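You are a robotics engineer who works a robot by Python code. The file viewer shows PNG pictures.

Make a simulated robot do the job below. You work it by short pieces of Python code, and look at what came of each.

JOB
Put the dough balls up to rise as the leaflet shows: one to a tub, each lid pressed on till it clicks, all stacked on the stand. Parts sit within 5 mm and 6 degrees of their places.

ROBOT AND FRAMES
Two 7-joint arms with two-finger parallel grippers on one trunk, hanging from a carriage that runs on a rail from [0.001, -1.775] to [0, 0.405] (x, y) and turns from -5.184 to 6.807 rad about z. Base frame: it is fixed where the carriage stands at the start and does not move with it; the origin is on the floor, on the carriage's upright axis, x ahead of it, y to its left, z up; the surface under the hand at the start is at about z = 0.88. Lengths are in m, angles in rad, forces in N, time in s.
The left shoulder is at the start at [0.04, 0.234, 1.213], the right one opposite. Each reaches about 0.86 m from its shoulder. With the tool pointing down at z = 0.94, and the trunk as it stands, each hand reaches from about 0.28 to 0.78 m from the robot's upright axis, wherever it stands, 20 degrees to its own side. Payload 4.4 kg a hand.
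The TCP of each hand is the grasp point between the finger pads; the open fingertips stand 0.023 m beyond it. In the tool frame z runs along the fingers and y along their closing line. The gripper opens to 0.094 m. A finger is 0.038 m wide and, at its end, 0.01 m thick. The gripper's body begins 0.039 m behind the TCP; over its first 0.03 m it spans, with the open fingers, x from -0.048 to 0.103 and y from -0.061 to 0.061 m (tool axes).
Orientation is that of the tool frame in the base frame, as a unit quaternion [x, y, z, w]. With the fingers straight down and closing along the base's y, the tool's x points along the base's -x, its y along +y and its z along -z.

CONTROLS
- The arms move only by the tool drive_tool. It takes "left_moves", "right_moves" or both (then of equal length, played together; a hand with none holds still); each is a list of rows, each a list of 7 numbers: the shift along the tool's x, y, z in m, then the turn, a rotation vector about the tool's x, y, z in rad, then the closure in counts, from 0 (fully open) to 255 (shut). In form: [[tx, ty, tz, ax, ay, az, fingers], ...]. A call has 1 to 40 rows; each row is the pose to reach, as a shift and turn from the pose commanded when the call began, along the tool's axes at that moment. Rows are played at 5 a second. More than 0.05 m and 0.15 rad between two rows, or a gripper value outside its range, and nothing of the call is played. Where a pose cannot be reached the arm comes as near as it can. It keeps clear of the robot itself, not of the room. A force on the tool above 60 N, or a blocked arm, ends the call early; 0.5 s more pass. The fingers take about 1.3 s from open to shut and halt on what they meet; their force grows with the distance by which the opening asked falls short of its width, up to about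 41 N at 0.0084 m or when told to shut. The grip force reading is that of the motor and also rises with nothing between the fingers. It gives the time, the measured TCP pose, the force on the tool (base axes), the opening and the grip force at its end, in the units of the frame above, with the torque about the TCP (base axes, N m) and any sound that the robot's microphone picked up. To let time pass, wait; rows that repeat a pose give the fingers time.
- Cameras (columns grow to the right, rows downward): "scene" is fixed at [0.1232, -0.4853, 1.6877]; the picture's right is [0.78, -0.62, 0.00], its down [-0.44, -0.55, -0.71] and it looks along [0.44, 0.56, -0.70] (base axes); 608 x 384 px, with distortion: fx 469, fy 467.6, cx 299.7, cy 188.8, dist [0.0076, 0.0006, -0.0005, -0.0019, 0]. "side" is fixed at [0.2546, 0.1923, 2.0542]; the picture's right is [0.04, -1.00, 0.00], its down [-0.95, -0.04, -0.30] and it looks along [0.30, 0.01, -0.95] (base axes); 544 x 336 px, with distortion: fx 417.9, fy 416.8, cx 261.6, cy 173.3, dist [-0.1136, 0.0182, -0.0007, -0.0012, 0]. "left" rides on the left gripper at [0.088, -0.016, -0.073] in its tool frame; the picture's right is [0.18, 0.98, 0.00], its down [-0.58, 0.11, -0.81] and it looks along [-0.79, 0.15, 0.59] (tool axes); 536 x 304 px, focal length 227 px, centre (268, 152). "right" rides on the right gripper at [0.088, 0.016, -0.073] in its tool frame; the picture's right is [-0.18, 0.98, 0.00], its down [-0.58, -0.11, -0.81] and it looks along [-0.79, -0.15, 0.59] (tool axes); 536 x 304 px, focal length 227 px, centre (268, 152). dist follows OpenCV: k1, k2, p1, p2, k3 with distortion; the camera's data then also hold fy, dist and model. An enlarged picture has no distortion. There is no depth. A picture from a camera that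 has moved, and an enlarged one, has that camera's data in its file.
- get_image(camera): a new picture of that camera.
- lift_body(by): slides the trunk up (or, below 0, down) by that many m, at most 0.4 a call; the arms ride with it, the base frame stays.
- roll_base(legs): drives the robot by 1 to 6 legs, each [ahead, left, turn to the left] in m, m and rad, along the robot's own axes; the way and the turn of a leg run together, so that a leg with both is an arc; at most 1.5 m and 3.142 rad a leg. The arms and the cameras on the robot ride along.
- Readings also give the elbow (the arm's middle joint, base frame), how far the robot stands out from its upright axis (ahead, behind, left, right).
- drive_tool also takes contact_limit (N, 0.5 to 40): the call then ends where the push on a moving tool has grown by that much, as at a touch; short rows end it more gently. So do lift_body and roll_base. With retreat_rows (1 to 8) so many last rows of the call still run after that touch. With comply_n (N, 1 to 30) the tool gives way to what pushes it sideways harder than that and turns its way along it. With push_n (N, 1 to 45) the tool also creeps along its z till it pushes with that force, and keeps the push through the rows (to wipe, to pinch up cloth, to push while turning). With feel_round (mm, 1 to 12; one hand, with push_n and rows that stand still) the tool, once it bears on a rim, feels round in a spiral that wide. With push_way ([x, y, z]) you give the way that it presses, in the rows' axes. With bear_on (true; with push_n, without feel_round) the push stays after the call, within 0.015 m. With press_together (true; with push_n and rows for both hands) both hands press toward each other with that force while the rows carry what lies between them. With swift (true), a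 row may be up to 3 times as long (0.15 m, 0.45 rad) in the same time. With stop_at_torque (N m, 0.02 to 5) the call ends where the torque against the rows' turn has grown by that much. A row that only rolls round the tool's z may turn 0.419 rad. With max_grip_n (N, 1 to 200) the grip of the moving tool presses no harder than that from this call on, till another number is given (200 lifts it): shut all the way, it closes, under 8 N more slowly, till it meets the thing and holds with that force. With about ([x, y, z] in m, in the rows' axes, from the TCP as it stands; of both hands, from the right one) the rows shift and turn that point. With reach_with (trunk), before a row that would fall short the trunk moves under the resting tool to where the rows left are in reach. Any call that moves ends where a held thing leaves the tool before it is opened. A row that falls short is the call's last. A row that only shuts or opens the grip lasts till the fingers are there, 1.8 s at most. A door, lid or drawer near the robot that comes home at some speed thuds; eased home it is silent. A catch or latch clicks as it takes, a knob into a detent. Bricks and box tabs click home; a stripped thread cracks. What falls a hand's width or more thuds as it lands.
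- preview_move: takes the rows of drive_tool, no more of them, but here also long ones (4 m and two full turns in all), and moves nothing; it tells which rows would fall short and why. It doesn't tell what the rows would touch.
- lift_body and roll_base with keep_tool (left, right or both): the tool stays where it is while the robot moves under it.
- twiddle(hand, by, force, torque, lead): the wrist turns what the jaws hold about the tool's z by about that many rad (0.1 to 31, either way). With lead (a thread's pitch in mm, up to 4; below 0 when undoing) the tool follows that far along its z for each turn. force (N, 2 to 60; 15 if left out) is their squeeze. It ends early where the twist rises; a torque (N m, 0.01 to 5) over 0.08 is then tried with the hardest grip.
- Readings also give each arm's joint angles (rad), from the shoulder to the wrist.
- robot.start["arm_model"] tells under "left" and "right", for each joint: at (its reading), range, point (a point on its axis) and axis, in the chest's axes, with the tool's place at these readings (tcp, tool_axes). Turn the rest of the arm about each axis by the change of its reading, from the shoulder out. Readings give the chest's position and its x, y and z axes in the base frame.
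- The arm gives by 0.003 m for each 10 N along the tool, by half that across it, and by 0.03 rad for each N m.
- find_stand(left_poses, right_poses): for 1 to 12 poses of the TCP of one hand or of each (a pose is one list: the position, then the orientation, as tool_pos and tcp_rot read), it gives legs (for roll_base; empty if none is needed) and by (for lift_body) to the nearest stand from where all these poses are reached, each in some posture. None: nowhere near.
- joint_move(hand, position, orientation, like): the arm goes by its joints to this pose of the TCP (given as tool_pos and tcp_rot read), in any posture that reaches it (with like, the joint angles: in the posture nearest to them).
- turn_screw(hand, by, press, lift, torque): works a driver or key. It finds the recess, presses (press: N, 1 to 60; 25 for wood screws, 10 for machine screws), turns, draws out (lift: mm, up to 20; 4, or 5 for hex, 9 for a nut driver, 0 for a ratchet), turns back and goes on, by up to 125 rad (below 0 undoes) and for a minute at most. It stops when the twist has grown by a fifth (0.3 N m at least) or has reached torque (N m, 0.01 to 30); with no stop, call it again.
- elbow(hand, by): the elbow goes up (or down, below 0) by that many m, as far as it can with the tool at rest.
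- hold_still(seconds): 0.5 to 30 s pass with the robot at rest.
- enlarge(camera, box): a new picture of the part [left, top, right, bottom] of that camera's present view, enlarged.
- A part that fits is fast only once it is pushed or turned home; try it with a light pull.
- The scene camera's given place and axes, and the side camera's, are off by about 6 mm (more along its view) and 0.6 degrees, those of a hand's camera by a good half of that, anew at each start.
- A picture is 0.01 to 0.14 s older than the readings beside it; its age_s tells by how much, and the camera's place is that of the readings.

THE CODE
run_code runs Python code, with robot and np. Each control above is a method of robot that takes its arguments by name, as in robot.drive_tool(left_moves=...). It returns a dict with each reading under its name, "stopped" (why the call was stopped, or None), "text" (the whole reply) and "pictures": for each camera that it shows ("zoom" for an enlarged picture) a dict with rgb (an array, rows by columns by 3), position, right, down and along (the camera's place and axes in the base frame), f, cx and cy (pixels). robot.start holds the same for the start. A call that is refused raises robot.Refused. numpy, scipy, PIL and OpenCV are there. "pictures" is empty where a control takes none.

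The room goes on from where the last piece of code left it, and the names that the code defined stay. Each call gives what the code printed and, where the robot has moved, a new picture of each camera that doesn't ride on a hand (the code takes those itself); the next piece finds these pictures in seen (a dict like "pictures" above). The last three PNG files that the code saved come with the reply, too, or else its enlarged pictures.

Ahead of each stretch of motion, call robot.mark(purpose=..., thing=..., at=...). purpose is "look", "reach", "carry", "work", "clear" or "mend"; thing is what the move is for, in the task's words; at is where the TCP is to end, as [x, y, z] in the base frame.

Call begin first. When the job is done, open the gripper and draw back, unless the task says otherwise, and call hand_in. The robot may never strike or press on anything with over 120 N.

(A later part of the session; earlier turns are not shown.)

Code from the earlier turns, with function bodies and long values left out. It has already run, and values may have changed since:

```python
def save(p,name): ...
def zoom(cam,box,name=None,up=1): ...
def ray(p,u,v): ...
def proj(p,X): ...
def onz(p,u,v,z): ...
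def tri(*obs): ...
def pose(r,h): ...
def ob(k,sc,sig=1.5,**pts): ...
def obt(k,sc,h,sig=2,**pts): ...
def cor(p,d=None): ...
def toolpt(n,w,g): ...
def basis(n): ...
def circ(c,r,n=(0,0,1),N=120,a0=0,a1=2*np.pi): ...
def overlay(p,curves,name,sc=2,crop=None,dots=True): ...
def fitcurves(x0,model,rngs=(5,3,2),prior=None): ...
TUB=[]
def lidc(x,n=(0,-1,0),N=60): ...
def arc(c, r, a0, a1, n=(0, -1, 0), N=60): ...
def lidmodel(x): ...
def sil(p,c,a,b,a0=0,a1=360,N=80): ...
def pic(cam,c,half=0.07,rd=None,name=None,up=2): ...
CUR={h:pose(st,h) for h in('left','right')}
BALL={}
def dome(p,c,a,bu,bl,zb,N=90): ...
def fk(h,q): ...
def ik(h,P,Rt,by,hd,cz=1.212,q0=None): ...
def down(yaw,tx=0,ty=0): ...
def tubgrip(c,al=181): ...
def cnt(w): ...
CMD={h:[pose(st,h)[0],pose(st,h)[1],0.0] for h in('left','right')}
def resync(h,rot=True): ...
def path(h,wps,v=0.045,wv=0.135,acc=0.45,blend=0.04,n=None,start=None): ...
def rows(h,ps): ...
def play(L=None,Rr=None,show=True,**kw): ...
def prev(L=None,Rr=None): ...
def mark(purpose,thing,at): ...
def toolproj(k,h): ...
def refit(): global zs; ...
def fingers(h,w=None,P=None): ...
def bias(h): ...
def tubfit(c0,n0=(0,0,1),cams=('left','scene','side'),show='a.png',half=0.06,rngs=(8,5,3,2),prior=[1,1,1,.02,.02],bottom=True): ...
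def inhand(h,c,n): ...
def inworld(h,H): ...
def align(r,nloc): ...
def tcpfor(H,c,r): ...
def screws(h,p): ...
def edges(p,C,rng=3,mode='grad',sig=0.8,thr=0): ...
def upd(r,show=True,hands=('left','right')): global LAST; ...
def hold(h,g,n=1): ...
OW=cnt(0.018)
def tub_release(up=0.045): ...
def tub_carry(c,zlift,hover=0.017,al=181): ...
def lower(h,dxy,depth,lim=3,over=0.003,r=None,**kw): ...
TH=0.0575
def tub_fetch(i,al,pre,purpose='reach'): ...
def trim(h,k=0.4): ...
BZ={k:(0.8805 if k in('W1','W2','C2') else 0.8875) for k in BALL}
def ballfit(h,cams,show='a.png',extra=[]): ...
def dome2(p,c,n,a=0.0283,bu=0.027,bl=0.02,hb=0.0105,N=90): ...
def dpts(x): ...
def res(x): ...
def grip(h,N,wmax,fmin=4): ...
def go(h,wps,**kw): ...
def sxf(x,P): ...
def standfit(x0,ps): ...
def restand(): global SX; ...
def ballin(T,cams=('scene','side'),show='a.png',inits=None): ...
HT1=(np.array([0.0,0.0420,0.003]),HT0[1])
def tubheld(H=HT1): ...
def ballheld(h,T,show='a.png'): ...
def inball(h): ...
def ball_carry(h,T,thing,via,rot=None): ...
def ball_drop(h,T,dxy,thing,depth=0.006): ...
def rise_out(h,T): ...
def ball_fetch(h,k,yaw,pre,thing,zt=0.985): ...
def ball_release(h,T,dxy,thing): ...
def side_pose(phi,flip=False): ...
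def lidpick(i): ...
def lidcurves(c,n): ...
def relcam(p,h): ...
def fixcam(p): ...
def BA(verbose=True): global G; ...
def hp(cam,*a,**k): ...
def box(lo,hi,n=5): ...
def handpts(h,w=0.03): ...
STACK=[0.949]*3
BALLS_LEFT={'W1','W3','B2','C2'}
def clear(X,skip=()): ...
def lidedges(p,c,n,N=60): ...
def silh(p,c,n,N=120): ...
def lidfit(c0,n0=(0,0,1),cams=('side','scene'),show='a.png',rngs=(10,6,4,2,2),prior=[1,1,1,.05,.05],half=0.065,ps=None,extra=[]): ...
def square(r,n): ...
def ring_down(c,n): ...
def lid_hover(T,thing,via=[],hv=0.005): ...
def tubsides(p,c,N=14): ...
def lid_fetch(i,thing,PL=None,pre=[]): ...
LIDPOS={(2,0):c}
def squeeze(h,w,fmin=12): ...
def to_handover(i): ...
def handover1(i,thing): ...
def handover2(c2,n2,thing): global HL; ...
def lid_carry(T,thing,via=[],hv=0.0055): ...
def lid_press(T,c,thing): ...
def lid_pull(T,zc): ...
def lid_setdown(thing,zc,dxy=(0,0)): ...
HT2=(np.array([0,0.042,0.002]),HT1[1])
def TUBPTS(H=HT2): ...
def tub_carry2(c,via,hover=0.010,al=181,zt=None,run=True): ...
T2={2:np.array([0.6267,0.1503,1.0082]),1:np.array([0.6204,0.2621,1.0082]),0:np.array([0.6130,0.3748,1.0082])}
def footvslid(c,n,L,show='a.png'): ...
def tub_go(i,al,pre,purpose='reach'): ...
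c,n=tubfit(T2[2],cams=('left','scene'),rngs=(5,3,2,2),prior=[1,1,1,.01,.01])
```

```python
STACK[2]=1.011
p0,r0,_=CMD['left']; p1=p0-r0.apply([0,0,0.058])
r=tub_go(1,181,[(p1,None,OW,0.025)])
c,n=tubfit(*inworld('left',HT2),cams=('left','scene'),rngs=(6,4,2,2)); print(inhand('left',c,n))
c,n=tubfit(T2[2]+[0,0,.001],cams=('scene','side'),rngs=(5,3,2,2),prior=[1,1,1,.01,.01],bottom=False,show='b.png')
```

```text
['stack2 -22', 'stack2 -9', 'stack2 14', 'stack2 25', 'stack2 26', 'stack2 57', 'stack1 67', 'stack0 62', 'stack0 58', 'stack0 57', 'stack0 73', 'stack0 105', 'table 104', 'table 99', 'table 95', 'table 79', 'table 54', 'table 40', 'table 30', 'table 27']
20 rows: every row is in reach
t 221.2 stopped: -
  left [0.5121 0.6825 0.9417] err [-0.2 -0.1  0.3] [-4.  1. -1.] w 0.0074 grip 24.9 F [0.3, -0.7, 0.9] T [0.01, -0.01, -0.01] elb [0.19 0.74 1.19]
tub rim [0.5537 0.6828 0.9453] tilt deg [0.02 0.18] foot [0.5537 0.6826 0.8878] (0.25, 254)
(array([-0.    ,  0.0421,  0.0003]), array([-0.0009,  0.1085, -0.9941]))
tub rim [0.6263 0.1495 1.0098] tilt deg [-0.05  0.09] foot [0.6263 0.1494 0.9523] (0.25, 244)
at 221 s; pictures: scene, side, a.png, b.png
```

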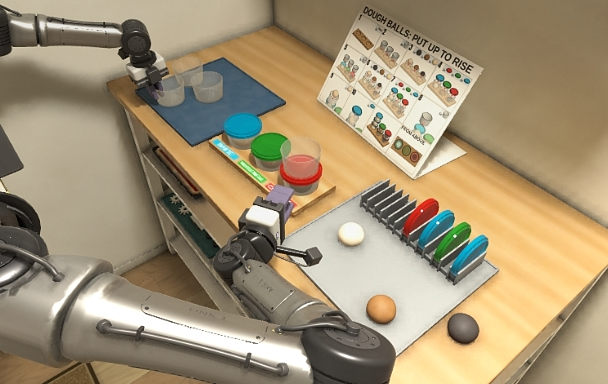

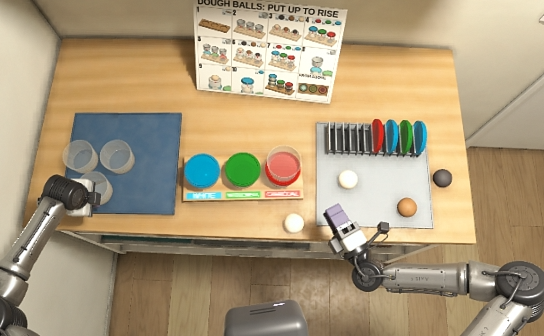

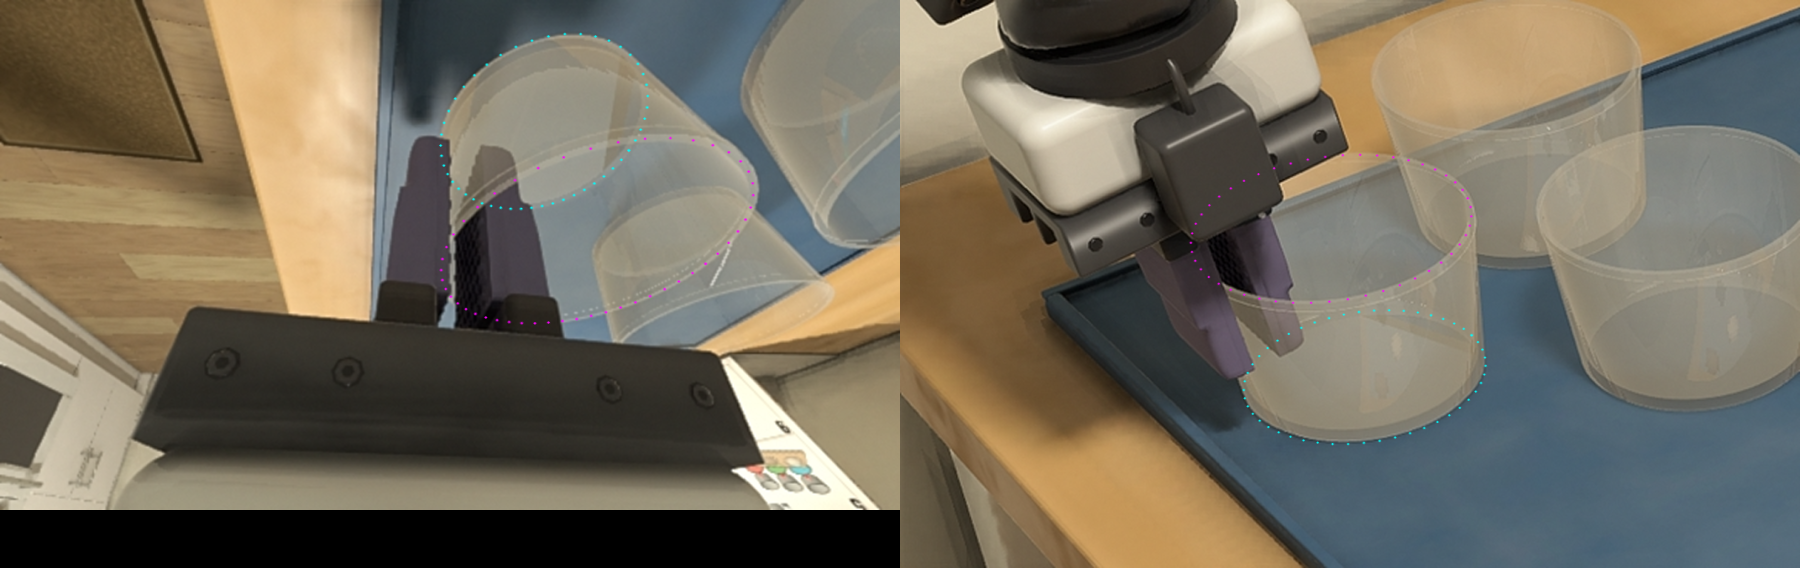

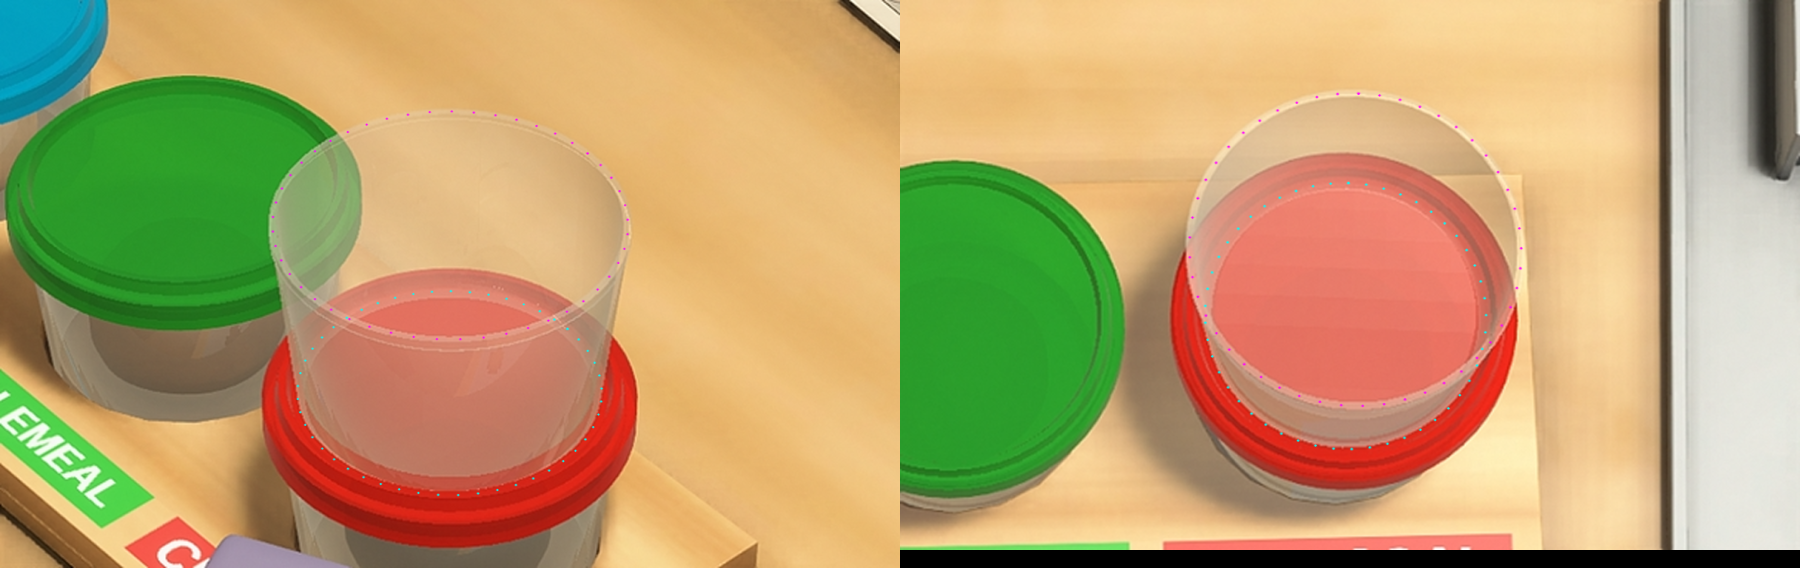

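```python
TC2={2:c.copy()}; HT2=(np.array([0,0.042,0.0003]),HT1[1])
for k in T2: T2[k][2]=1.0098
p0=CMD['left'][0]
r=tub_carry2(T2[1]+[-0.0003,0.0005,0],[(p0+[-0.004,0,0.045],None,None,0.025),([0.515,0.60,1.03],None,None)],hover=0.009)
if not r['stopped']: c,n,c2,n2=tubheld(HT2); f,l=footvslid(c,n,LIDPOS[(1,0)],'b.png')
```

```text
['table 3', 'table 19', 'table 43', 'table 66', 'table 84', 'table 86', 'stack0 58', 'stack0 22', 'stack0 19', 'stack0 20', 'stack0 20', 'stack0 20', 'stack1 15', 'stack1 6', 'stack1 3']
15 rows: every row is in reach
t 224.7 stopped: -
  left [0.5787 0.2612 1.0146] err [ 0.4 -0.7  0. ] [-4.  1. -1.] w 0.0073 grip 24.0 F [0.3, 0.2, -1.0] T [0.0, 0.01, 0.03] elb [0.38 0.53 1.19]
tub rim [0.6199 0.2623 1.0192] tilt deg [-0.03  0.37] foot [0.6199 0.2619 0.9617] (0.24, 128)
  in hand (array([ 0.0002,  0.0418, -0.0002]), array([ 0.0022,  0.1072, -0.9942]))
tub rim [0.6196 0.2614 1.0201] tilt deg [-0.34 -1.11] foot [0.6199 0.2625 0.9626] (0.27, 194)
lid [0.6206 0.2624 0.942 ] tilt deg [-0. -0.] (0.05, 80)
foot-lid mm [-0.6 -0.5 19.8]
at 225 s; pictures: scene, side, a.png, b.png
```

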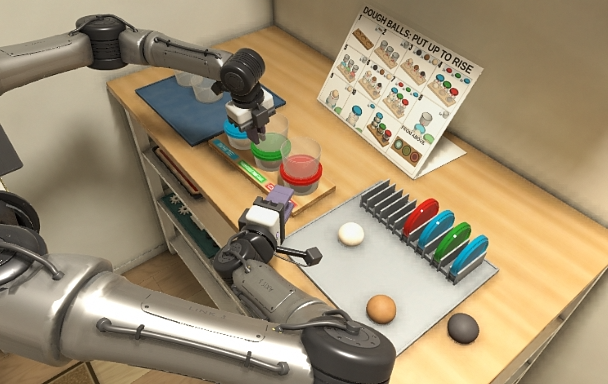

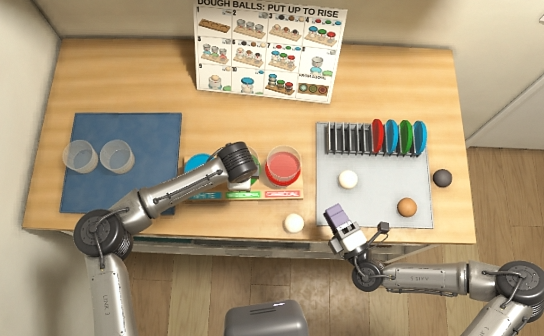

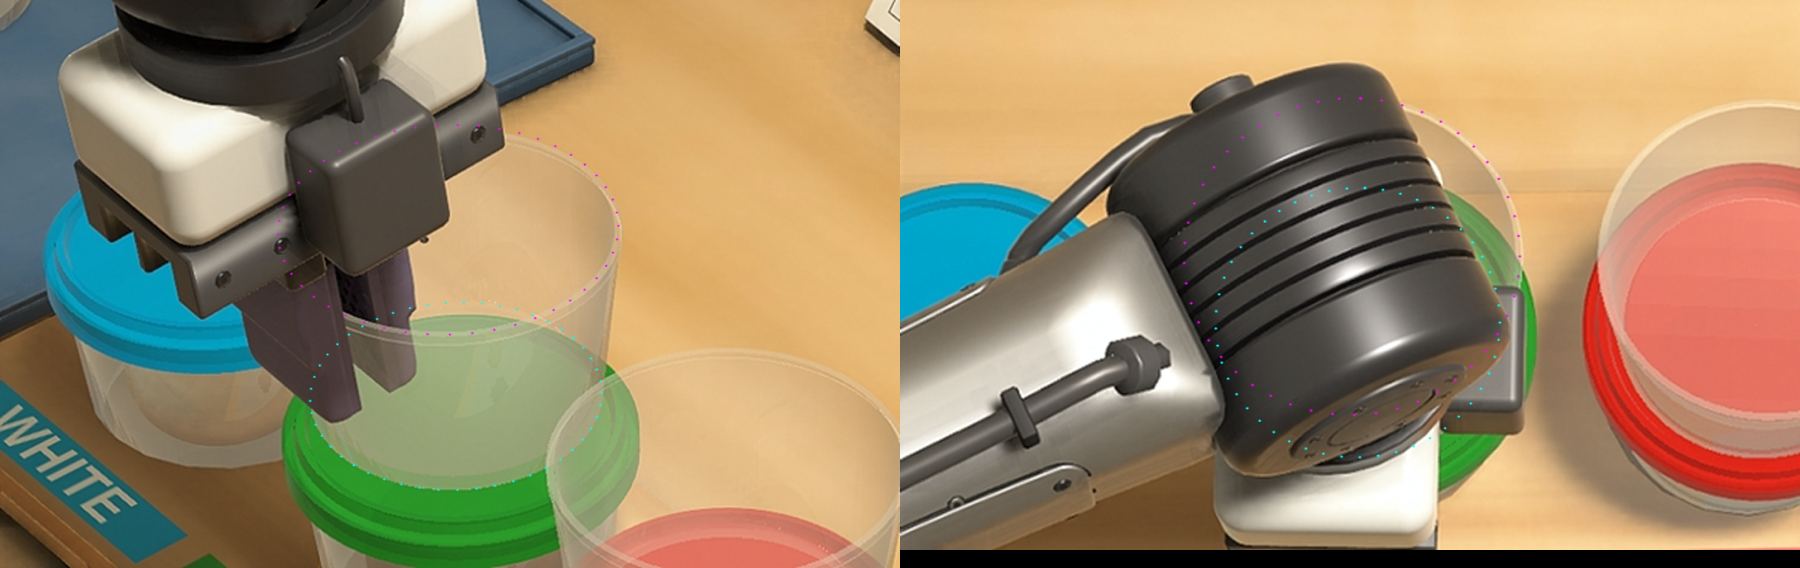

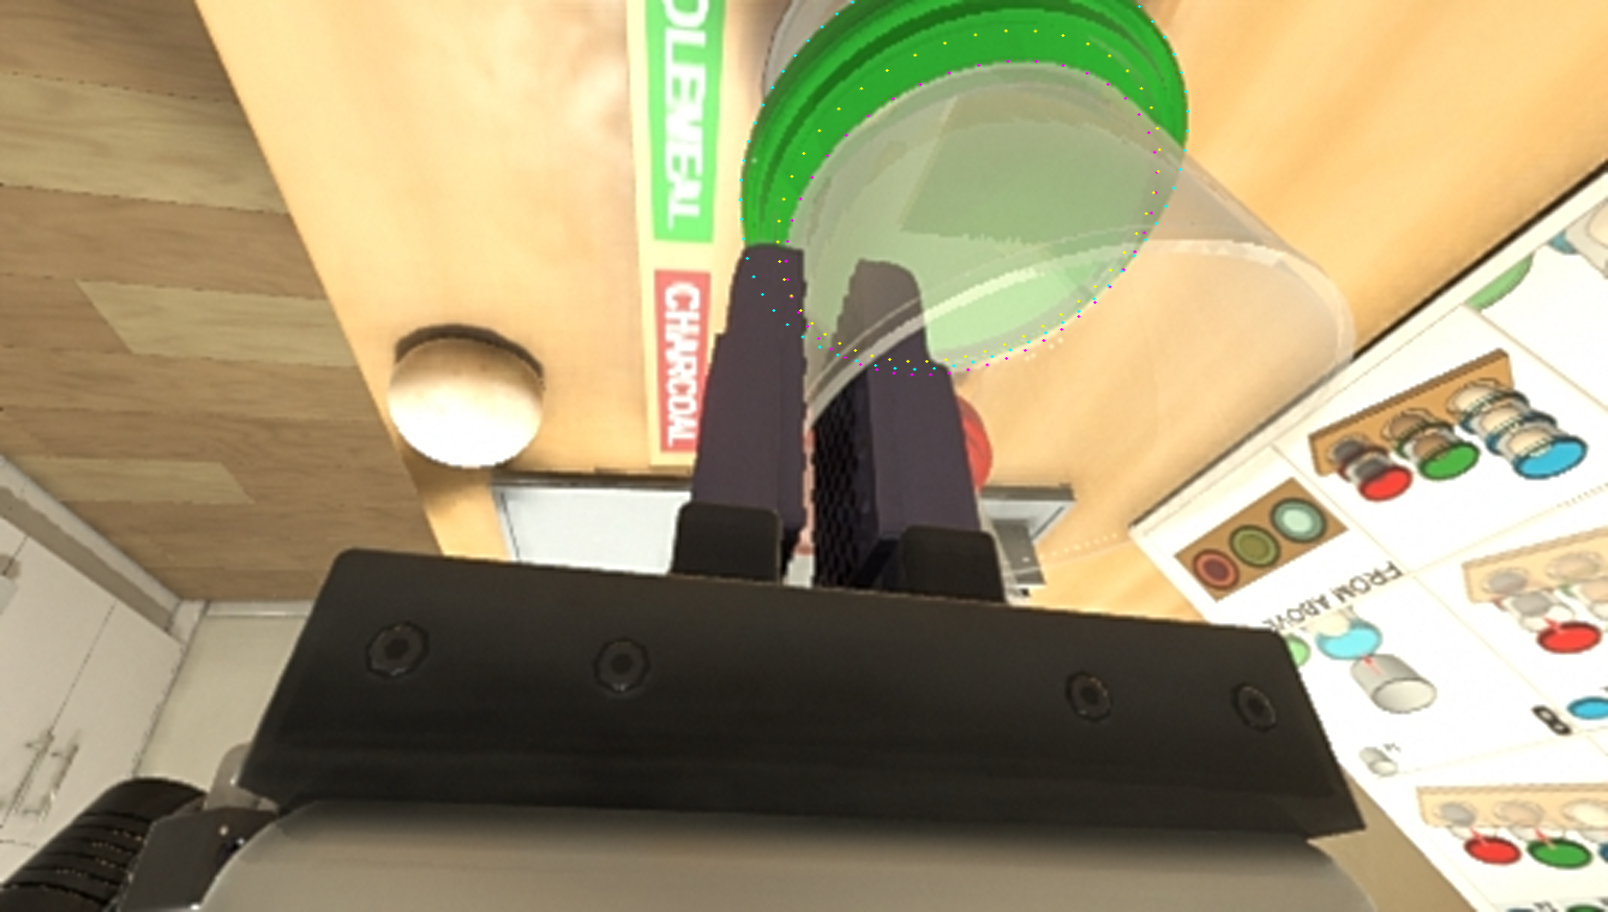

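```python
mark('carry','tub',CMD['left'][0]-[0,0,0.0095]); r=lower('left',(0.0008,0.0005),0.0095,lim=3.5,over=0.002)
c,n=tubfit(*inworld('left',HT2),cams=('left',),rngs=(6,4,2,2),show=None)
if c[2]<1.0112 and np.abs(n[:2]).max()<0.02:
    tub_release(0.058); c,n=tubfit(T2[1],cams=('left','scene'),rngs=(5,3,2,2),prior=[1,1,1,.01,.01])
```

```text
t 225.9 stopped: -
  left [0.5781 0.2635 1.0051] err [-1.   1.1  1.5] [-4.  1.  2.] w 0.0073 grip 24.0 F [-0.8, -0.7, 1.6] T [0.05, -0.1, 0.02] elb [0.38 0.53 1.18]
tub rim [0.6194 0.2645 1.0103] tilt deg [-0.26  0.52] foot [0.6196 0.264  0.9528] (0.22, 143)
tub rim [0.6204 0.2632 1.0098] tilt deg [-0.11  0.08] foot [0.6205 0.2632 0.9523] (0.27, 246)
at 227 s; pictures: scene, side, a.png
```

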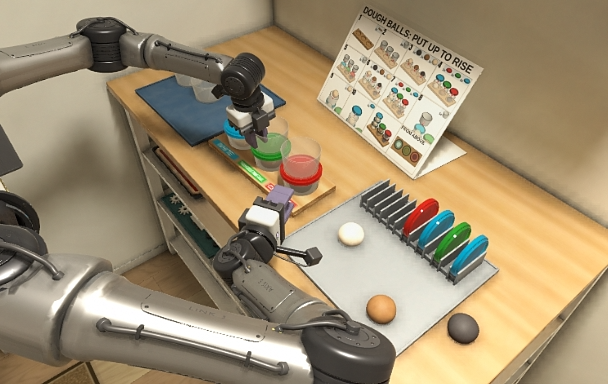

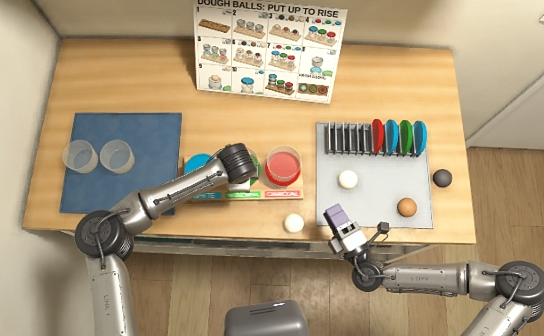

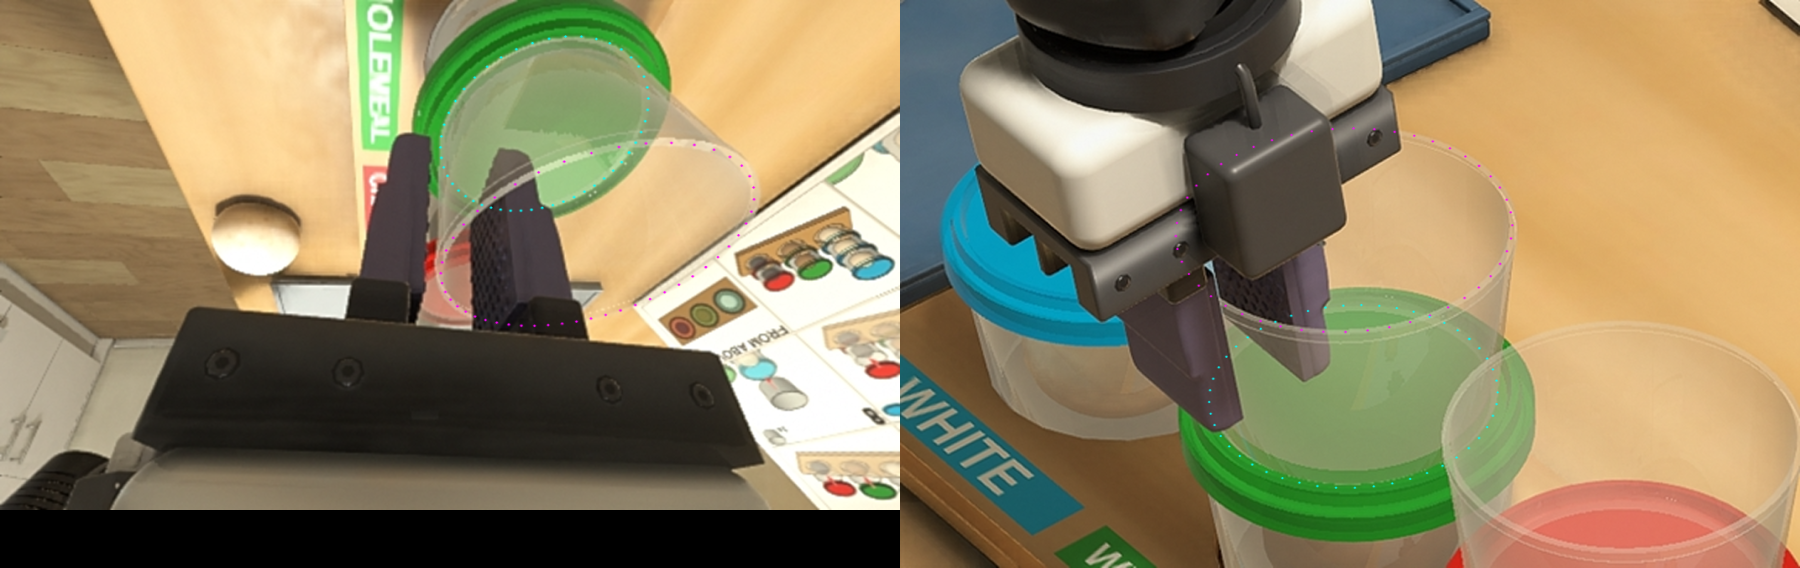

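```python
STACK[1]=1.011; TC2[1]=c.copy()
p0,r0,_=CMD['left']; p1=p0-r0.apply([0,0,0.058])
for al in(181,195,205,215):
    pg,rg=tubgrip(TUB[3],al); back=-rg.apply([0,0,1]); pg=pg-back*0.0055+0.001*rg.apply([0,1,0])
    P=path('left',[(p1,None,OW,0.025),(pg+back*0.065,rg,OW),(pg+back*0.03,rg,OW,0.03),(pg,rg,OW,0.015)],blend=0.02)
    P2=path('left',[(pg+[0,0,0.088],None,None,0.03)],start=P[-1])
    print(al,pg,prev(P+P2,None)['text'][:300])
```

```text
25 rows: every row is in reach
181 [0.6082 0.7415 0.9411] every row is in reach
24 rows: every row is in reach
195 [0.6096 0.7315 0.9411] every row is in reach
24 rows: every row is in reach
205 [0.6121 0.7247 0.9411] every row is in reach
24 rows: every row is in reach
215 [0.6157 0.7184 0.9411] every row is in reach
at 227 s; pictures: scene, side
```

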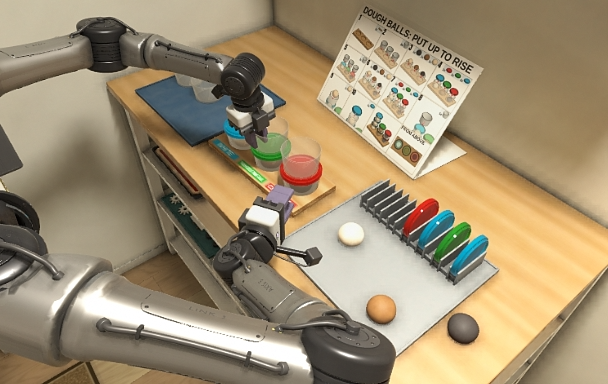

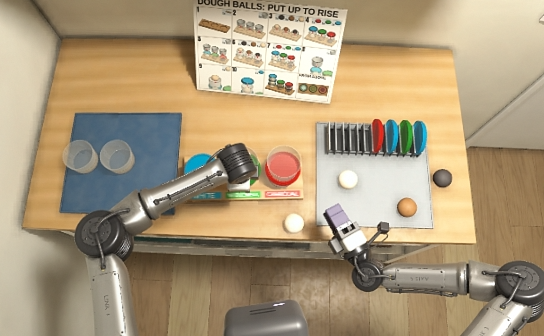

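```python
r=tub_go(3,195,[(p1,None,OW,0.025)])
c,n=tubfit(*inworld('left',HT2),cams=('left','scene'),rngs=(6,4,2,2)); print(inhand('left',c,n))
c,n=tubfit(TC2[1],cams=('scene','side'),rngs=(5,3,2,2),prior=[1,1,1,.01,.01],bottom=False,show='b.png'); TC2[1]=c.copy()
for i in(0,1): lidfit(LIDPOS[(i,0)],cams=('scene','side'),rngs=(4,3,2),prior=[1,1,1,.02,.02],show=None)
```

```text
['stack1 -22', 'stack1 -9', 'stack1 15', 'stack1 23', 'stack1 25', 'stack1 60', 'stack0 60', 'stack0 66', 'stack0 92', 'table 111', 'table 106', 'table 101', 'table 96', 'table 81', 'table 54', 'table 40', 'table 30', 'table 27']
18 rows: every row is in reach
t 231.7 stopped: -
  left [0.6092 0.7312 0.941 ] err [-0.4 -0.3 -0.1] [-7.  0. -1.] w 0.0068 grip 14.9 F [0.0, 0.7, 0.1] T [-0.01, 0.02, 0.0] elb [0.27 0.68 1.17]
tub rim [0.6493 0.7423 0.9456] tilt deg [-0.26  0.17] foot [0.6495 0.7421 0.8881] (0.29, 263)
(array([ 0.0004,  0.0415, -0.0006]), array([-0.0016,  0.1032, -0.9947]))
tub rim [0.6206 0.2631 1.0096] tilt deg [-0.02  0.11] foot [0.6207 0.263  0.9521] (0.24, 244)
lid [0.6125 0.3748 0.9419] tilt deg [0.06 0.18] (0.24, 243)
lid [0.6204 0.2617 0.942 ] tilt deg [0.06 0.17] (0.01, 239)
at 232 s; pictures: scene, side, a.png, b.png
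```

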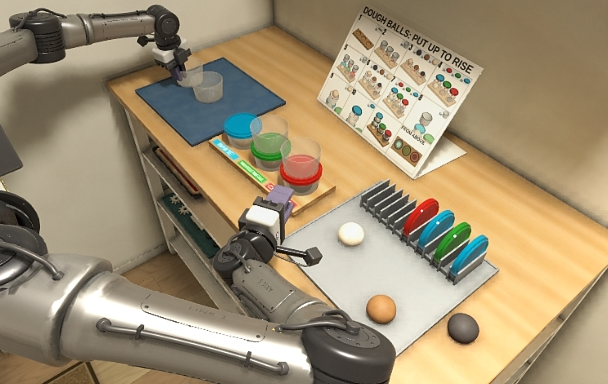

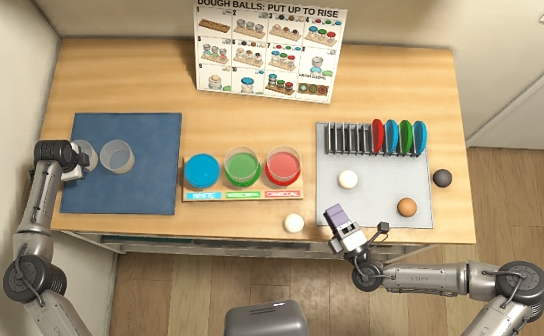

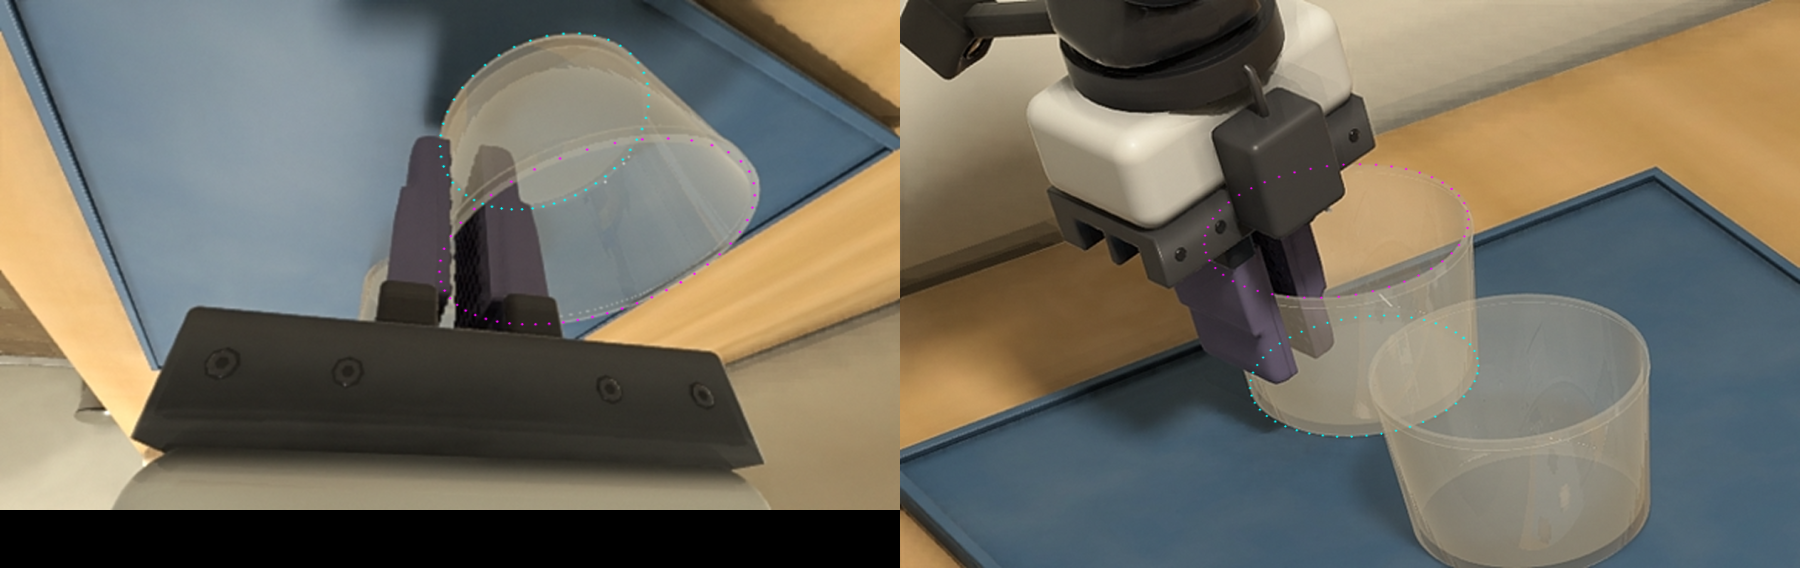

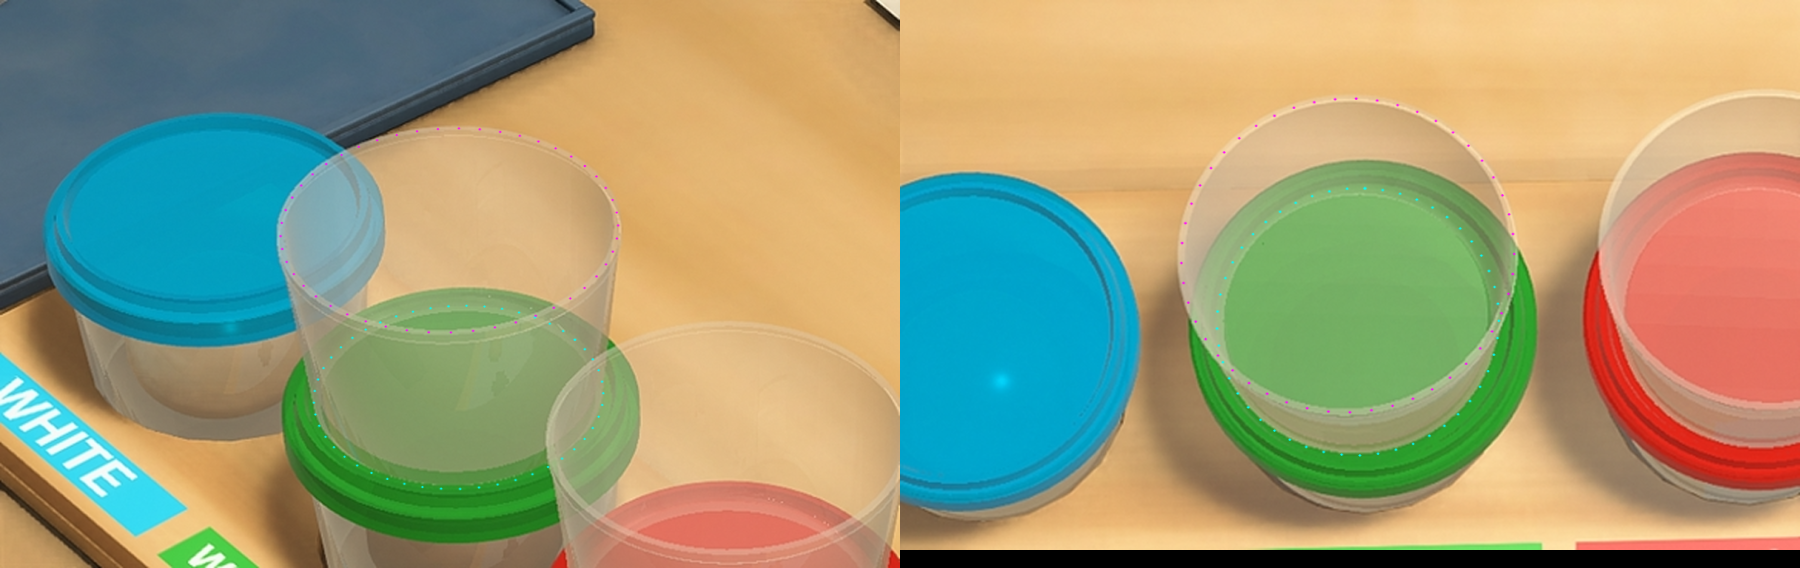

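```python
def tub_carry2(c,via,hover=0.010,al=181,zt=None,run=True,**kw):
    pp,rp=tcpfor(HT2,c,down(al-90,-6.2)); zt=pp[2]+0.027 if zt is None else zt
    P=path('left',via+[(np.r_[pp[:2],zt],rp,None),(pp+[0,0,hover],rp,None,0.015)],blend=0.022)
    print([clear(p+r.apply(TUBPTS())) for p,r,g in P]); t=prev(P,None)['text']; assert 'every row' in t
    if run: mark('carry','tub',pp); return play(P,**kw)
p0=CMD['left'][0]
r=tub_carry2(T2[0],[(p0+[-0.004,0.002,0.078],None,None,0.03),([0.585,0.65,1.033],None,None)],hover=0.009,max_grip_n=24)
if not r['stopped']: c,n,c2,n2=tubheld(HT2); f,l=footvslid(c,n,LIDPOS[(0,0)],'b.png')
```

```text
['table 4', 'table 23', 'table 52', 'table 78', 'table 85', 'table 89', 'table 89', 'stack0 88', 'stack0 45', 'stack0 21', 'stack0 21', 'stack0 16', 'stack0 6', 'stack0 3']
14 rows: every row is in reach
t 234.9 stopped: -
  left [0.5712 0.3739 1.0151] err [-0.  -0.2  0.5] [ 2.  1. -0.] w 0.0067 grip 34.8 F [0.5, 0.4, -0.6] T [0.0, -0.01, 0.02] elb [0.34 0.62 1.19]
tub rim [0.6123 0.375  1.0202] tilt deg [-0.26 -0.2 ] foot [0.6125 0.3752 0.9627] (0.26, 131)
  in hand (array([ 0.0004,  0.0414, -0.0006]), array([-0.0021,  0.1034, -0.9946]))
tub rim [0.6113 0.3742 1.0213] tilt deg [-0.31 -1.45] foot [0.6116 0.3756 0.9639] (0.31, 232)
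lid [0.6129 0.3751 0.9419] tilt deg [-0.  0.] (0.08, 81)
foot-lid mm [-0.4  0.1 20.8]
at 235 s; pictures: scene, side, a.png, b.png
```

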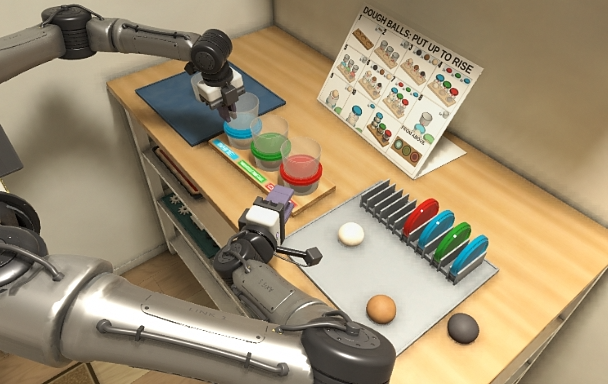

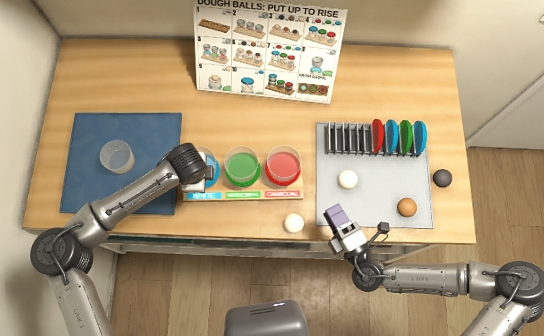

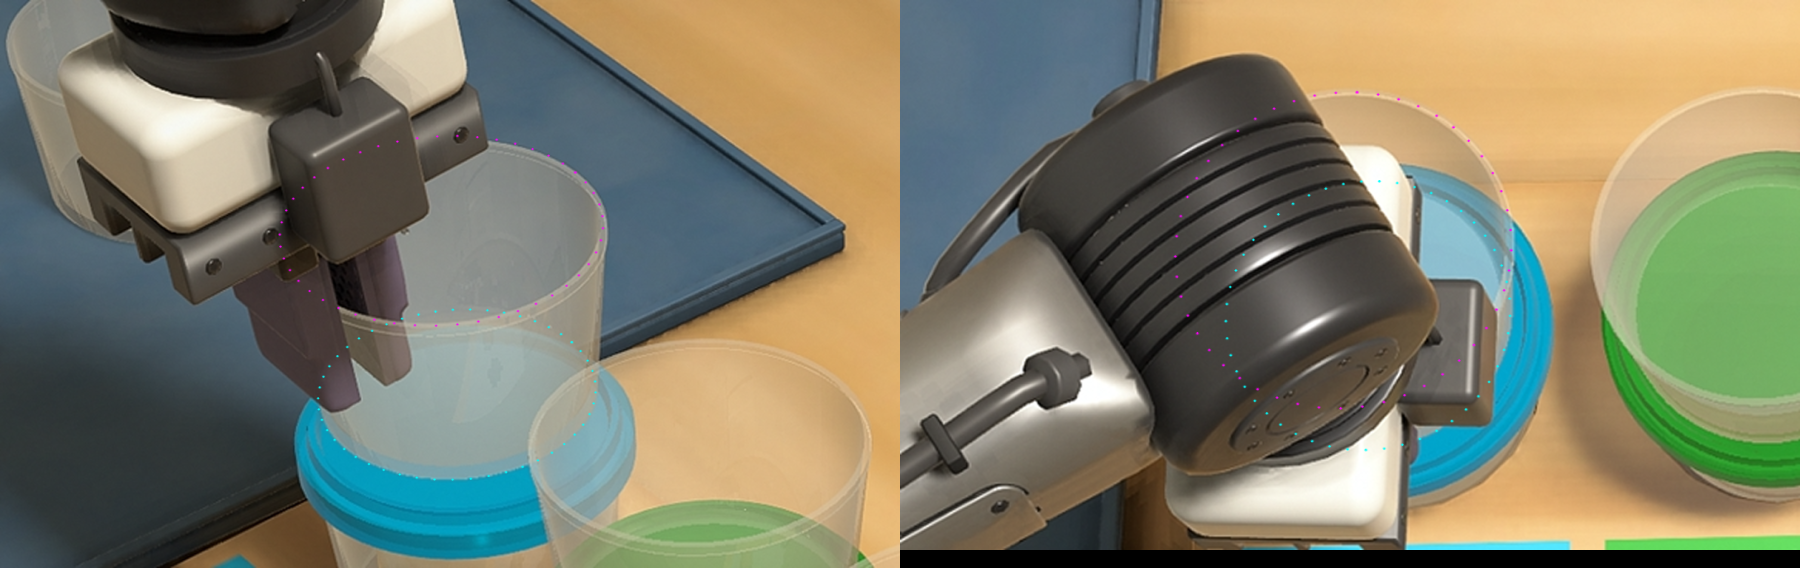

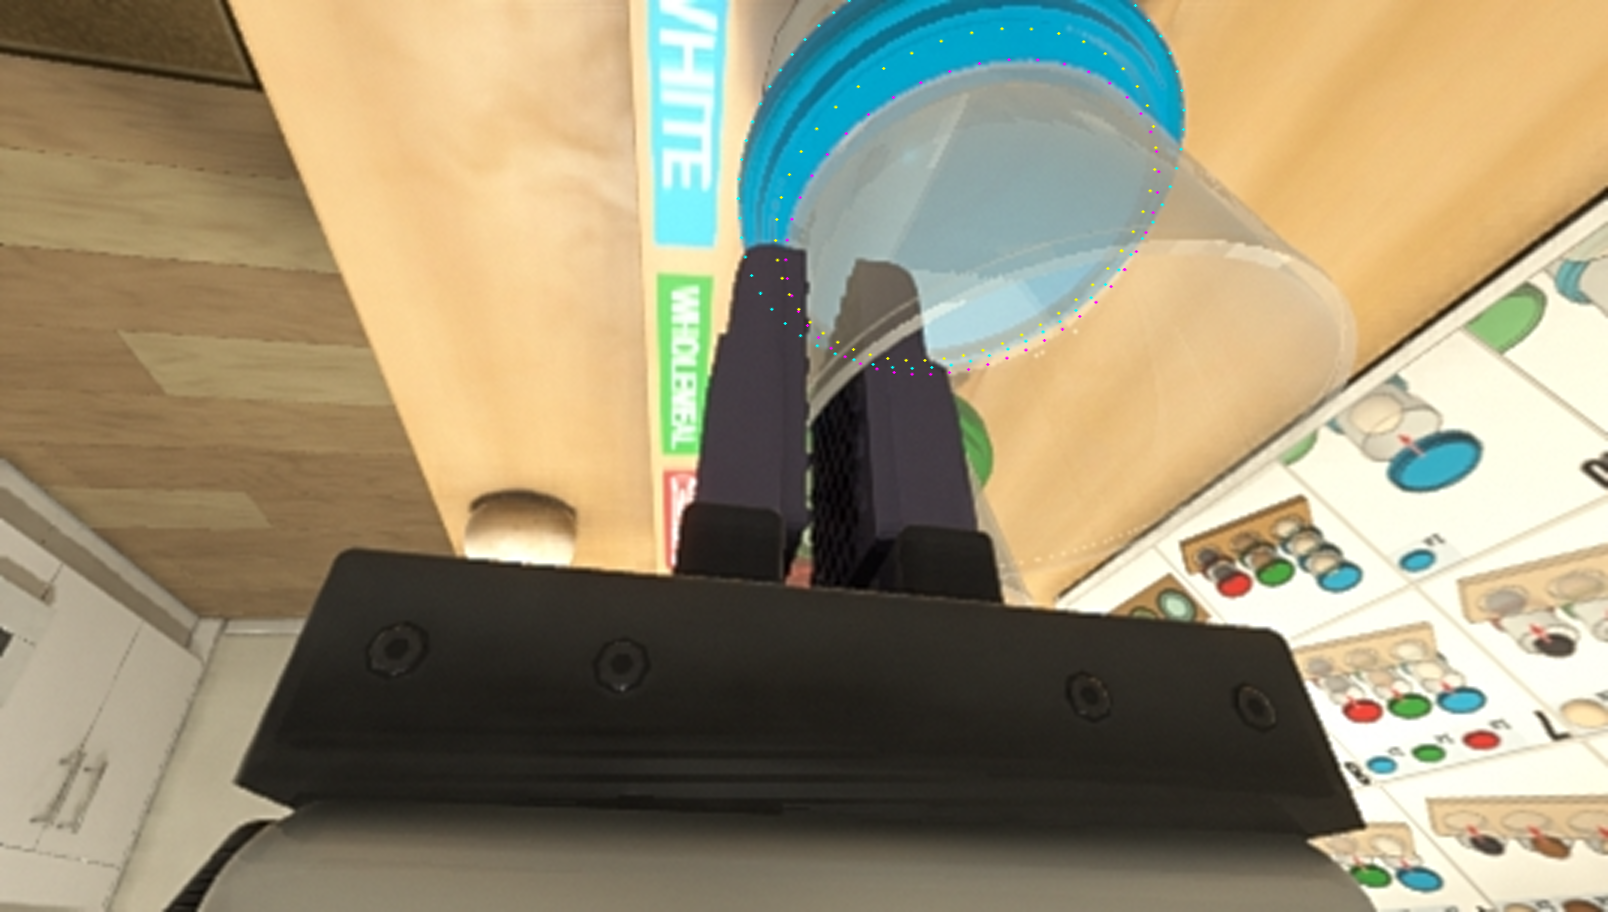

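```python
mark('carry','tub',CMD['left'][0]-[0,0,0.0102]); r=lower('left',(0.0008,-0.0001),0.0098,lim=3.5,over=0.002)
c,n=tubfit(*inworld('left',HT2),cams=('left',),rngs=(6,4,2,2),show=None)
if c[2]<1.0115 and np.abs(n[:2]).max()<0.02:
    tub_release(0.058); c,n=tubfit(T2[0],cams=('left','scene'),rngs=(5,3,2,2),prior=[1,1,1,.01,.01])
print(BALL,BZ,BALLS_LEFT,CMD['right'][0],CMD['right'][1].as_matrix())
```

```text
t 236.2 stopped: -
  left [0.5719 0.3739 1.0054] err [-0.1 -0.1  2.1] [-1.  1. -3.] w 0.0067 grip 34.3 F [-1.4, 0.3, 1.3] T [-0.08, 0.01, -0.03] elb [0.34 0.62 1.18]
tub rim [0.613  0.3741 1.0104] tilt deg [-0.27 -0.01] foot [0.6133 0.3741 0.9529] (0.26, 140)
tub rim [0.6137 0.3749 1.0095] tilt deg [-0.27 -0.04] foot [0.6139 0.3749 0.952 ] (0.3, 281)
{'W1': array([0.4827, 0.1132, 0.8901, 0.0282, 0.0268, 0.014 ]), 'W2': array([0.7721, 0.1114, 0.8909, 0.0283, 0.0258, 0.0139]), 'W3': array([ 0.6155, -0.0406,  0.898 ,  0.0283,  0.0277,  0.0193]), 'B1': array([0.5239, 0.0191, 0.8979, 0.0282, 0.0276, 0.014 ]), 'B2': array([ 0.5375, -0.2106,  0.898 ,  0.0282,  0.0279,  0.0173]), 'C1': array([ 0.5708, -0.1295,  0.898 ,  0.0283,  0.0271,  0.014 ]), 'C2': array([ 0.6323, -0.3291,  0.888 ,  0.0281,  0.0325,  0.014 ])} {'W1': 0.8805, 'W2': 0.8805, 'W3': 0.8875, 'B1': 0.8875, 'B2': 0.8875, 'C1': 0.8875, 'C2': 0.8805} {'W1', 'W3', 'B2', 'C2'} [0.476  0.0215 1.0368] [[ 0.5    0.     0.866]
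 [-0.866  0.     0.5  ]
 [ 0.    -1.     0.   ]]
at 237 s; pictures: scene, side, a.png
```

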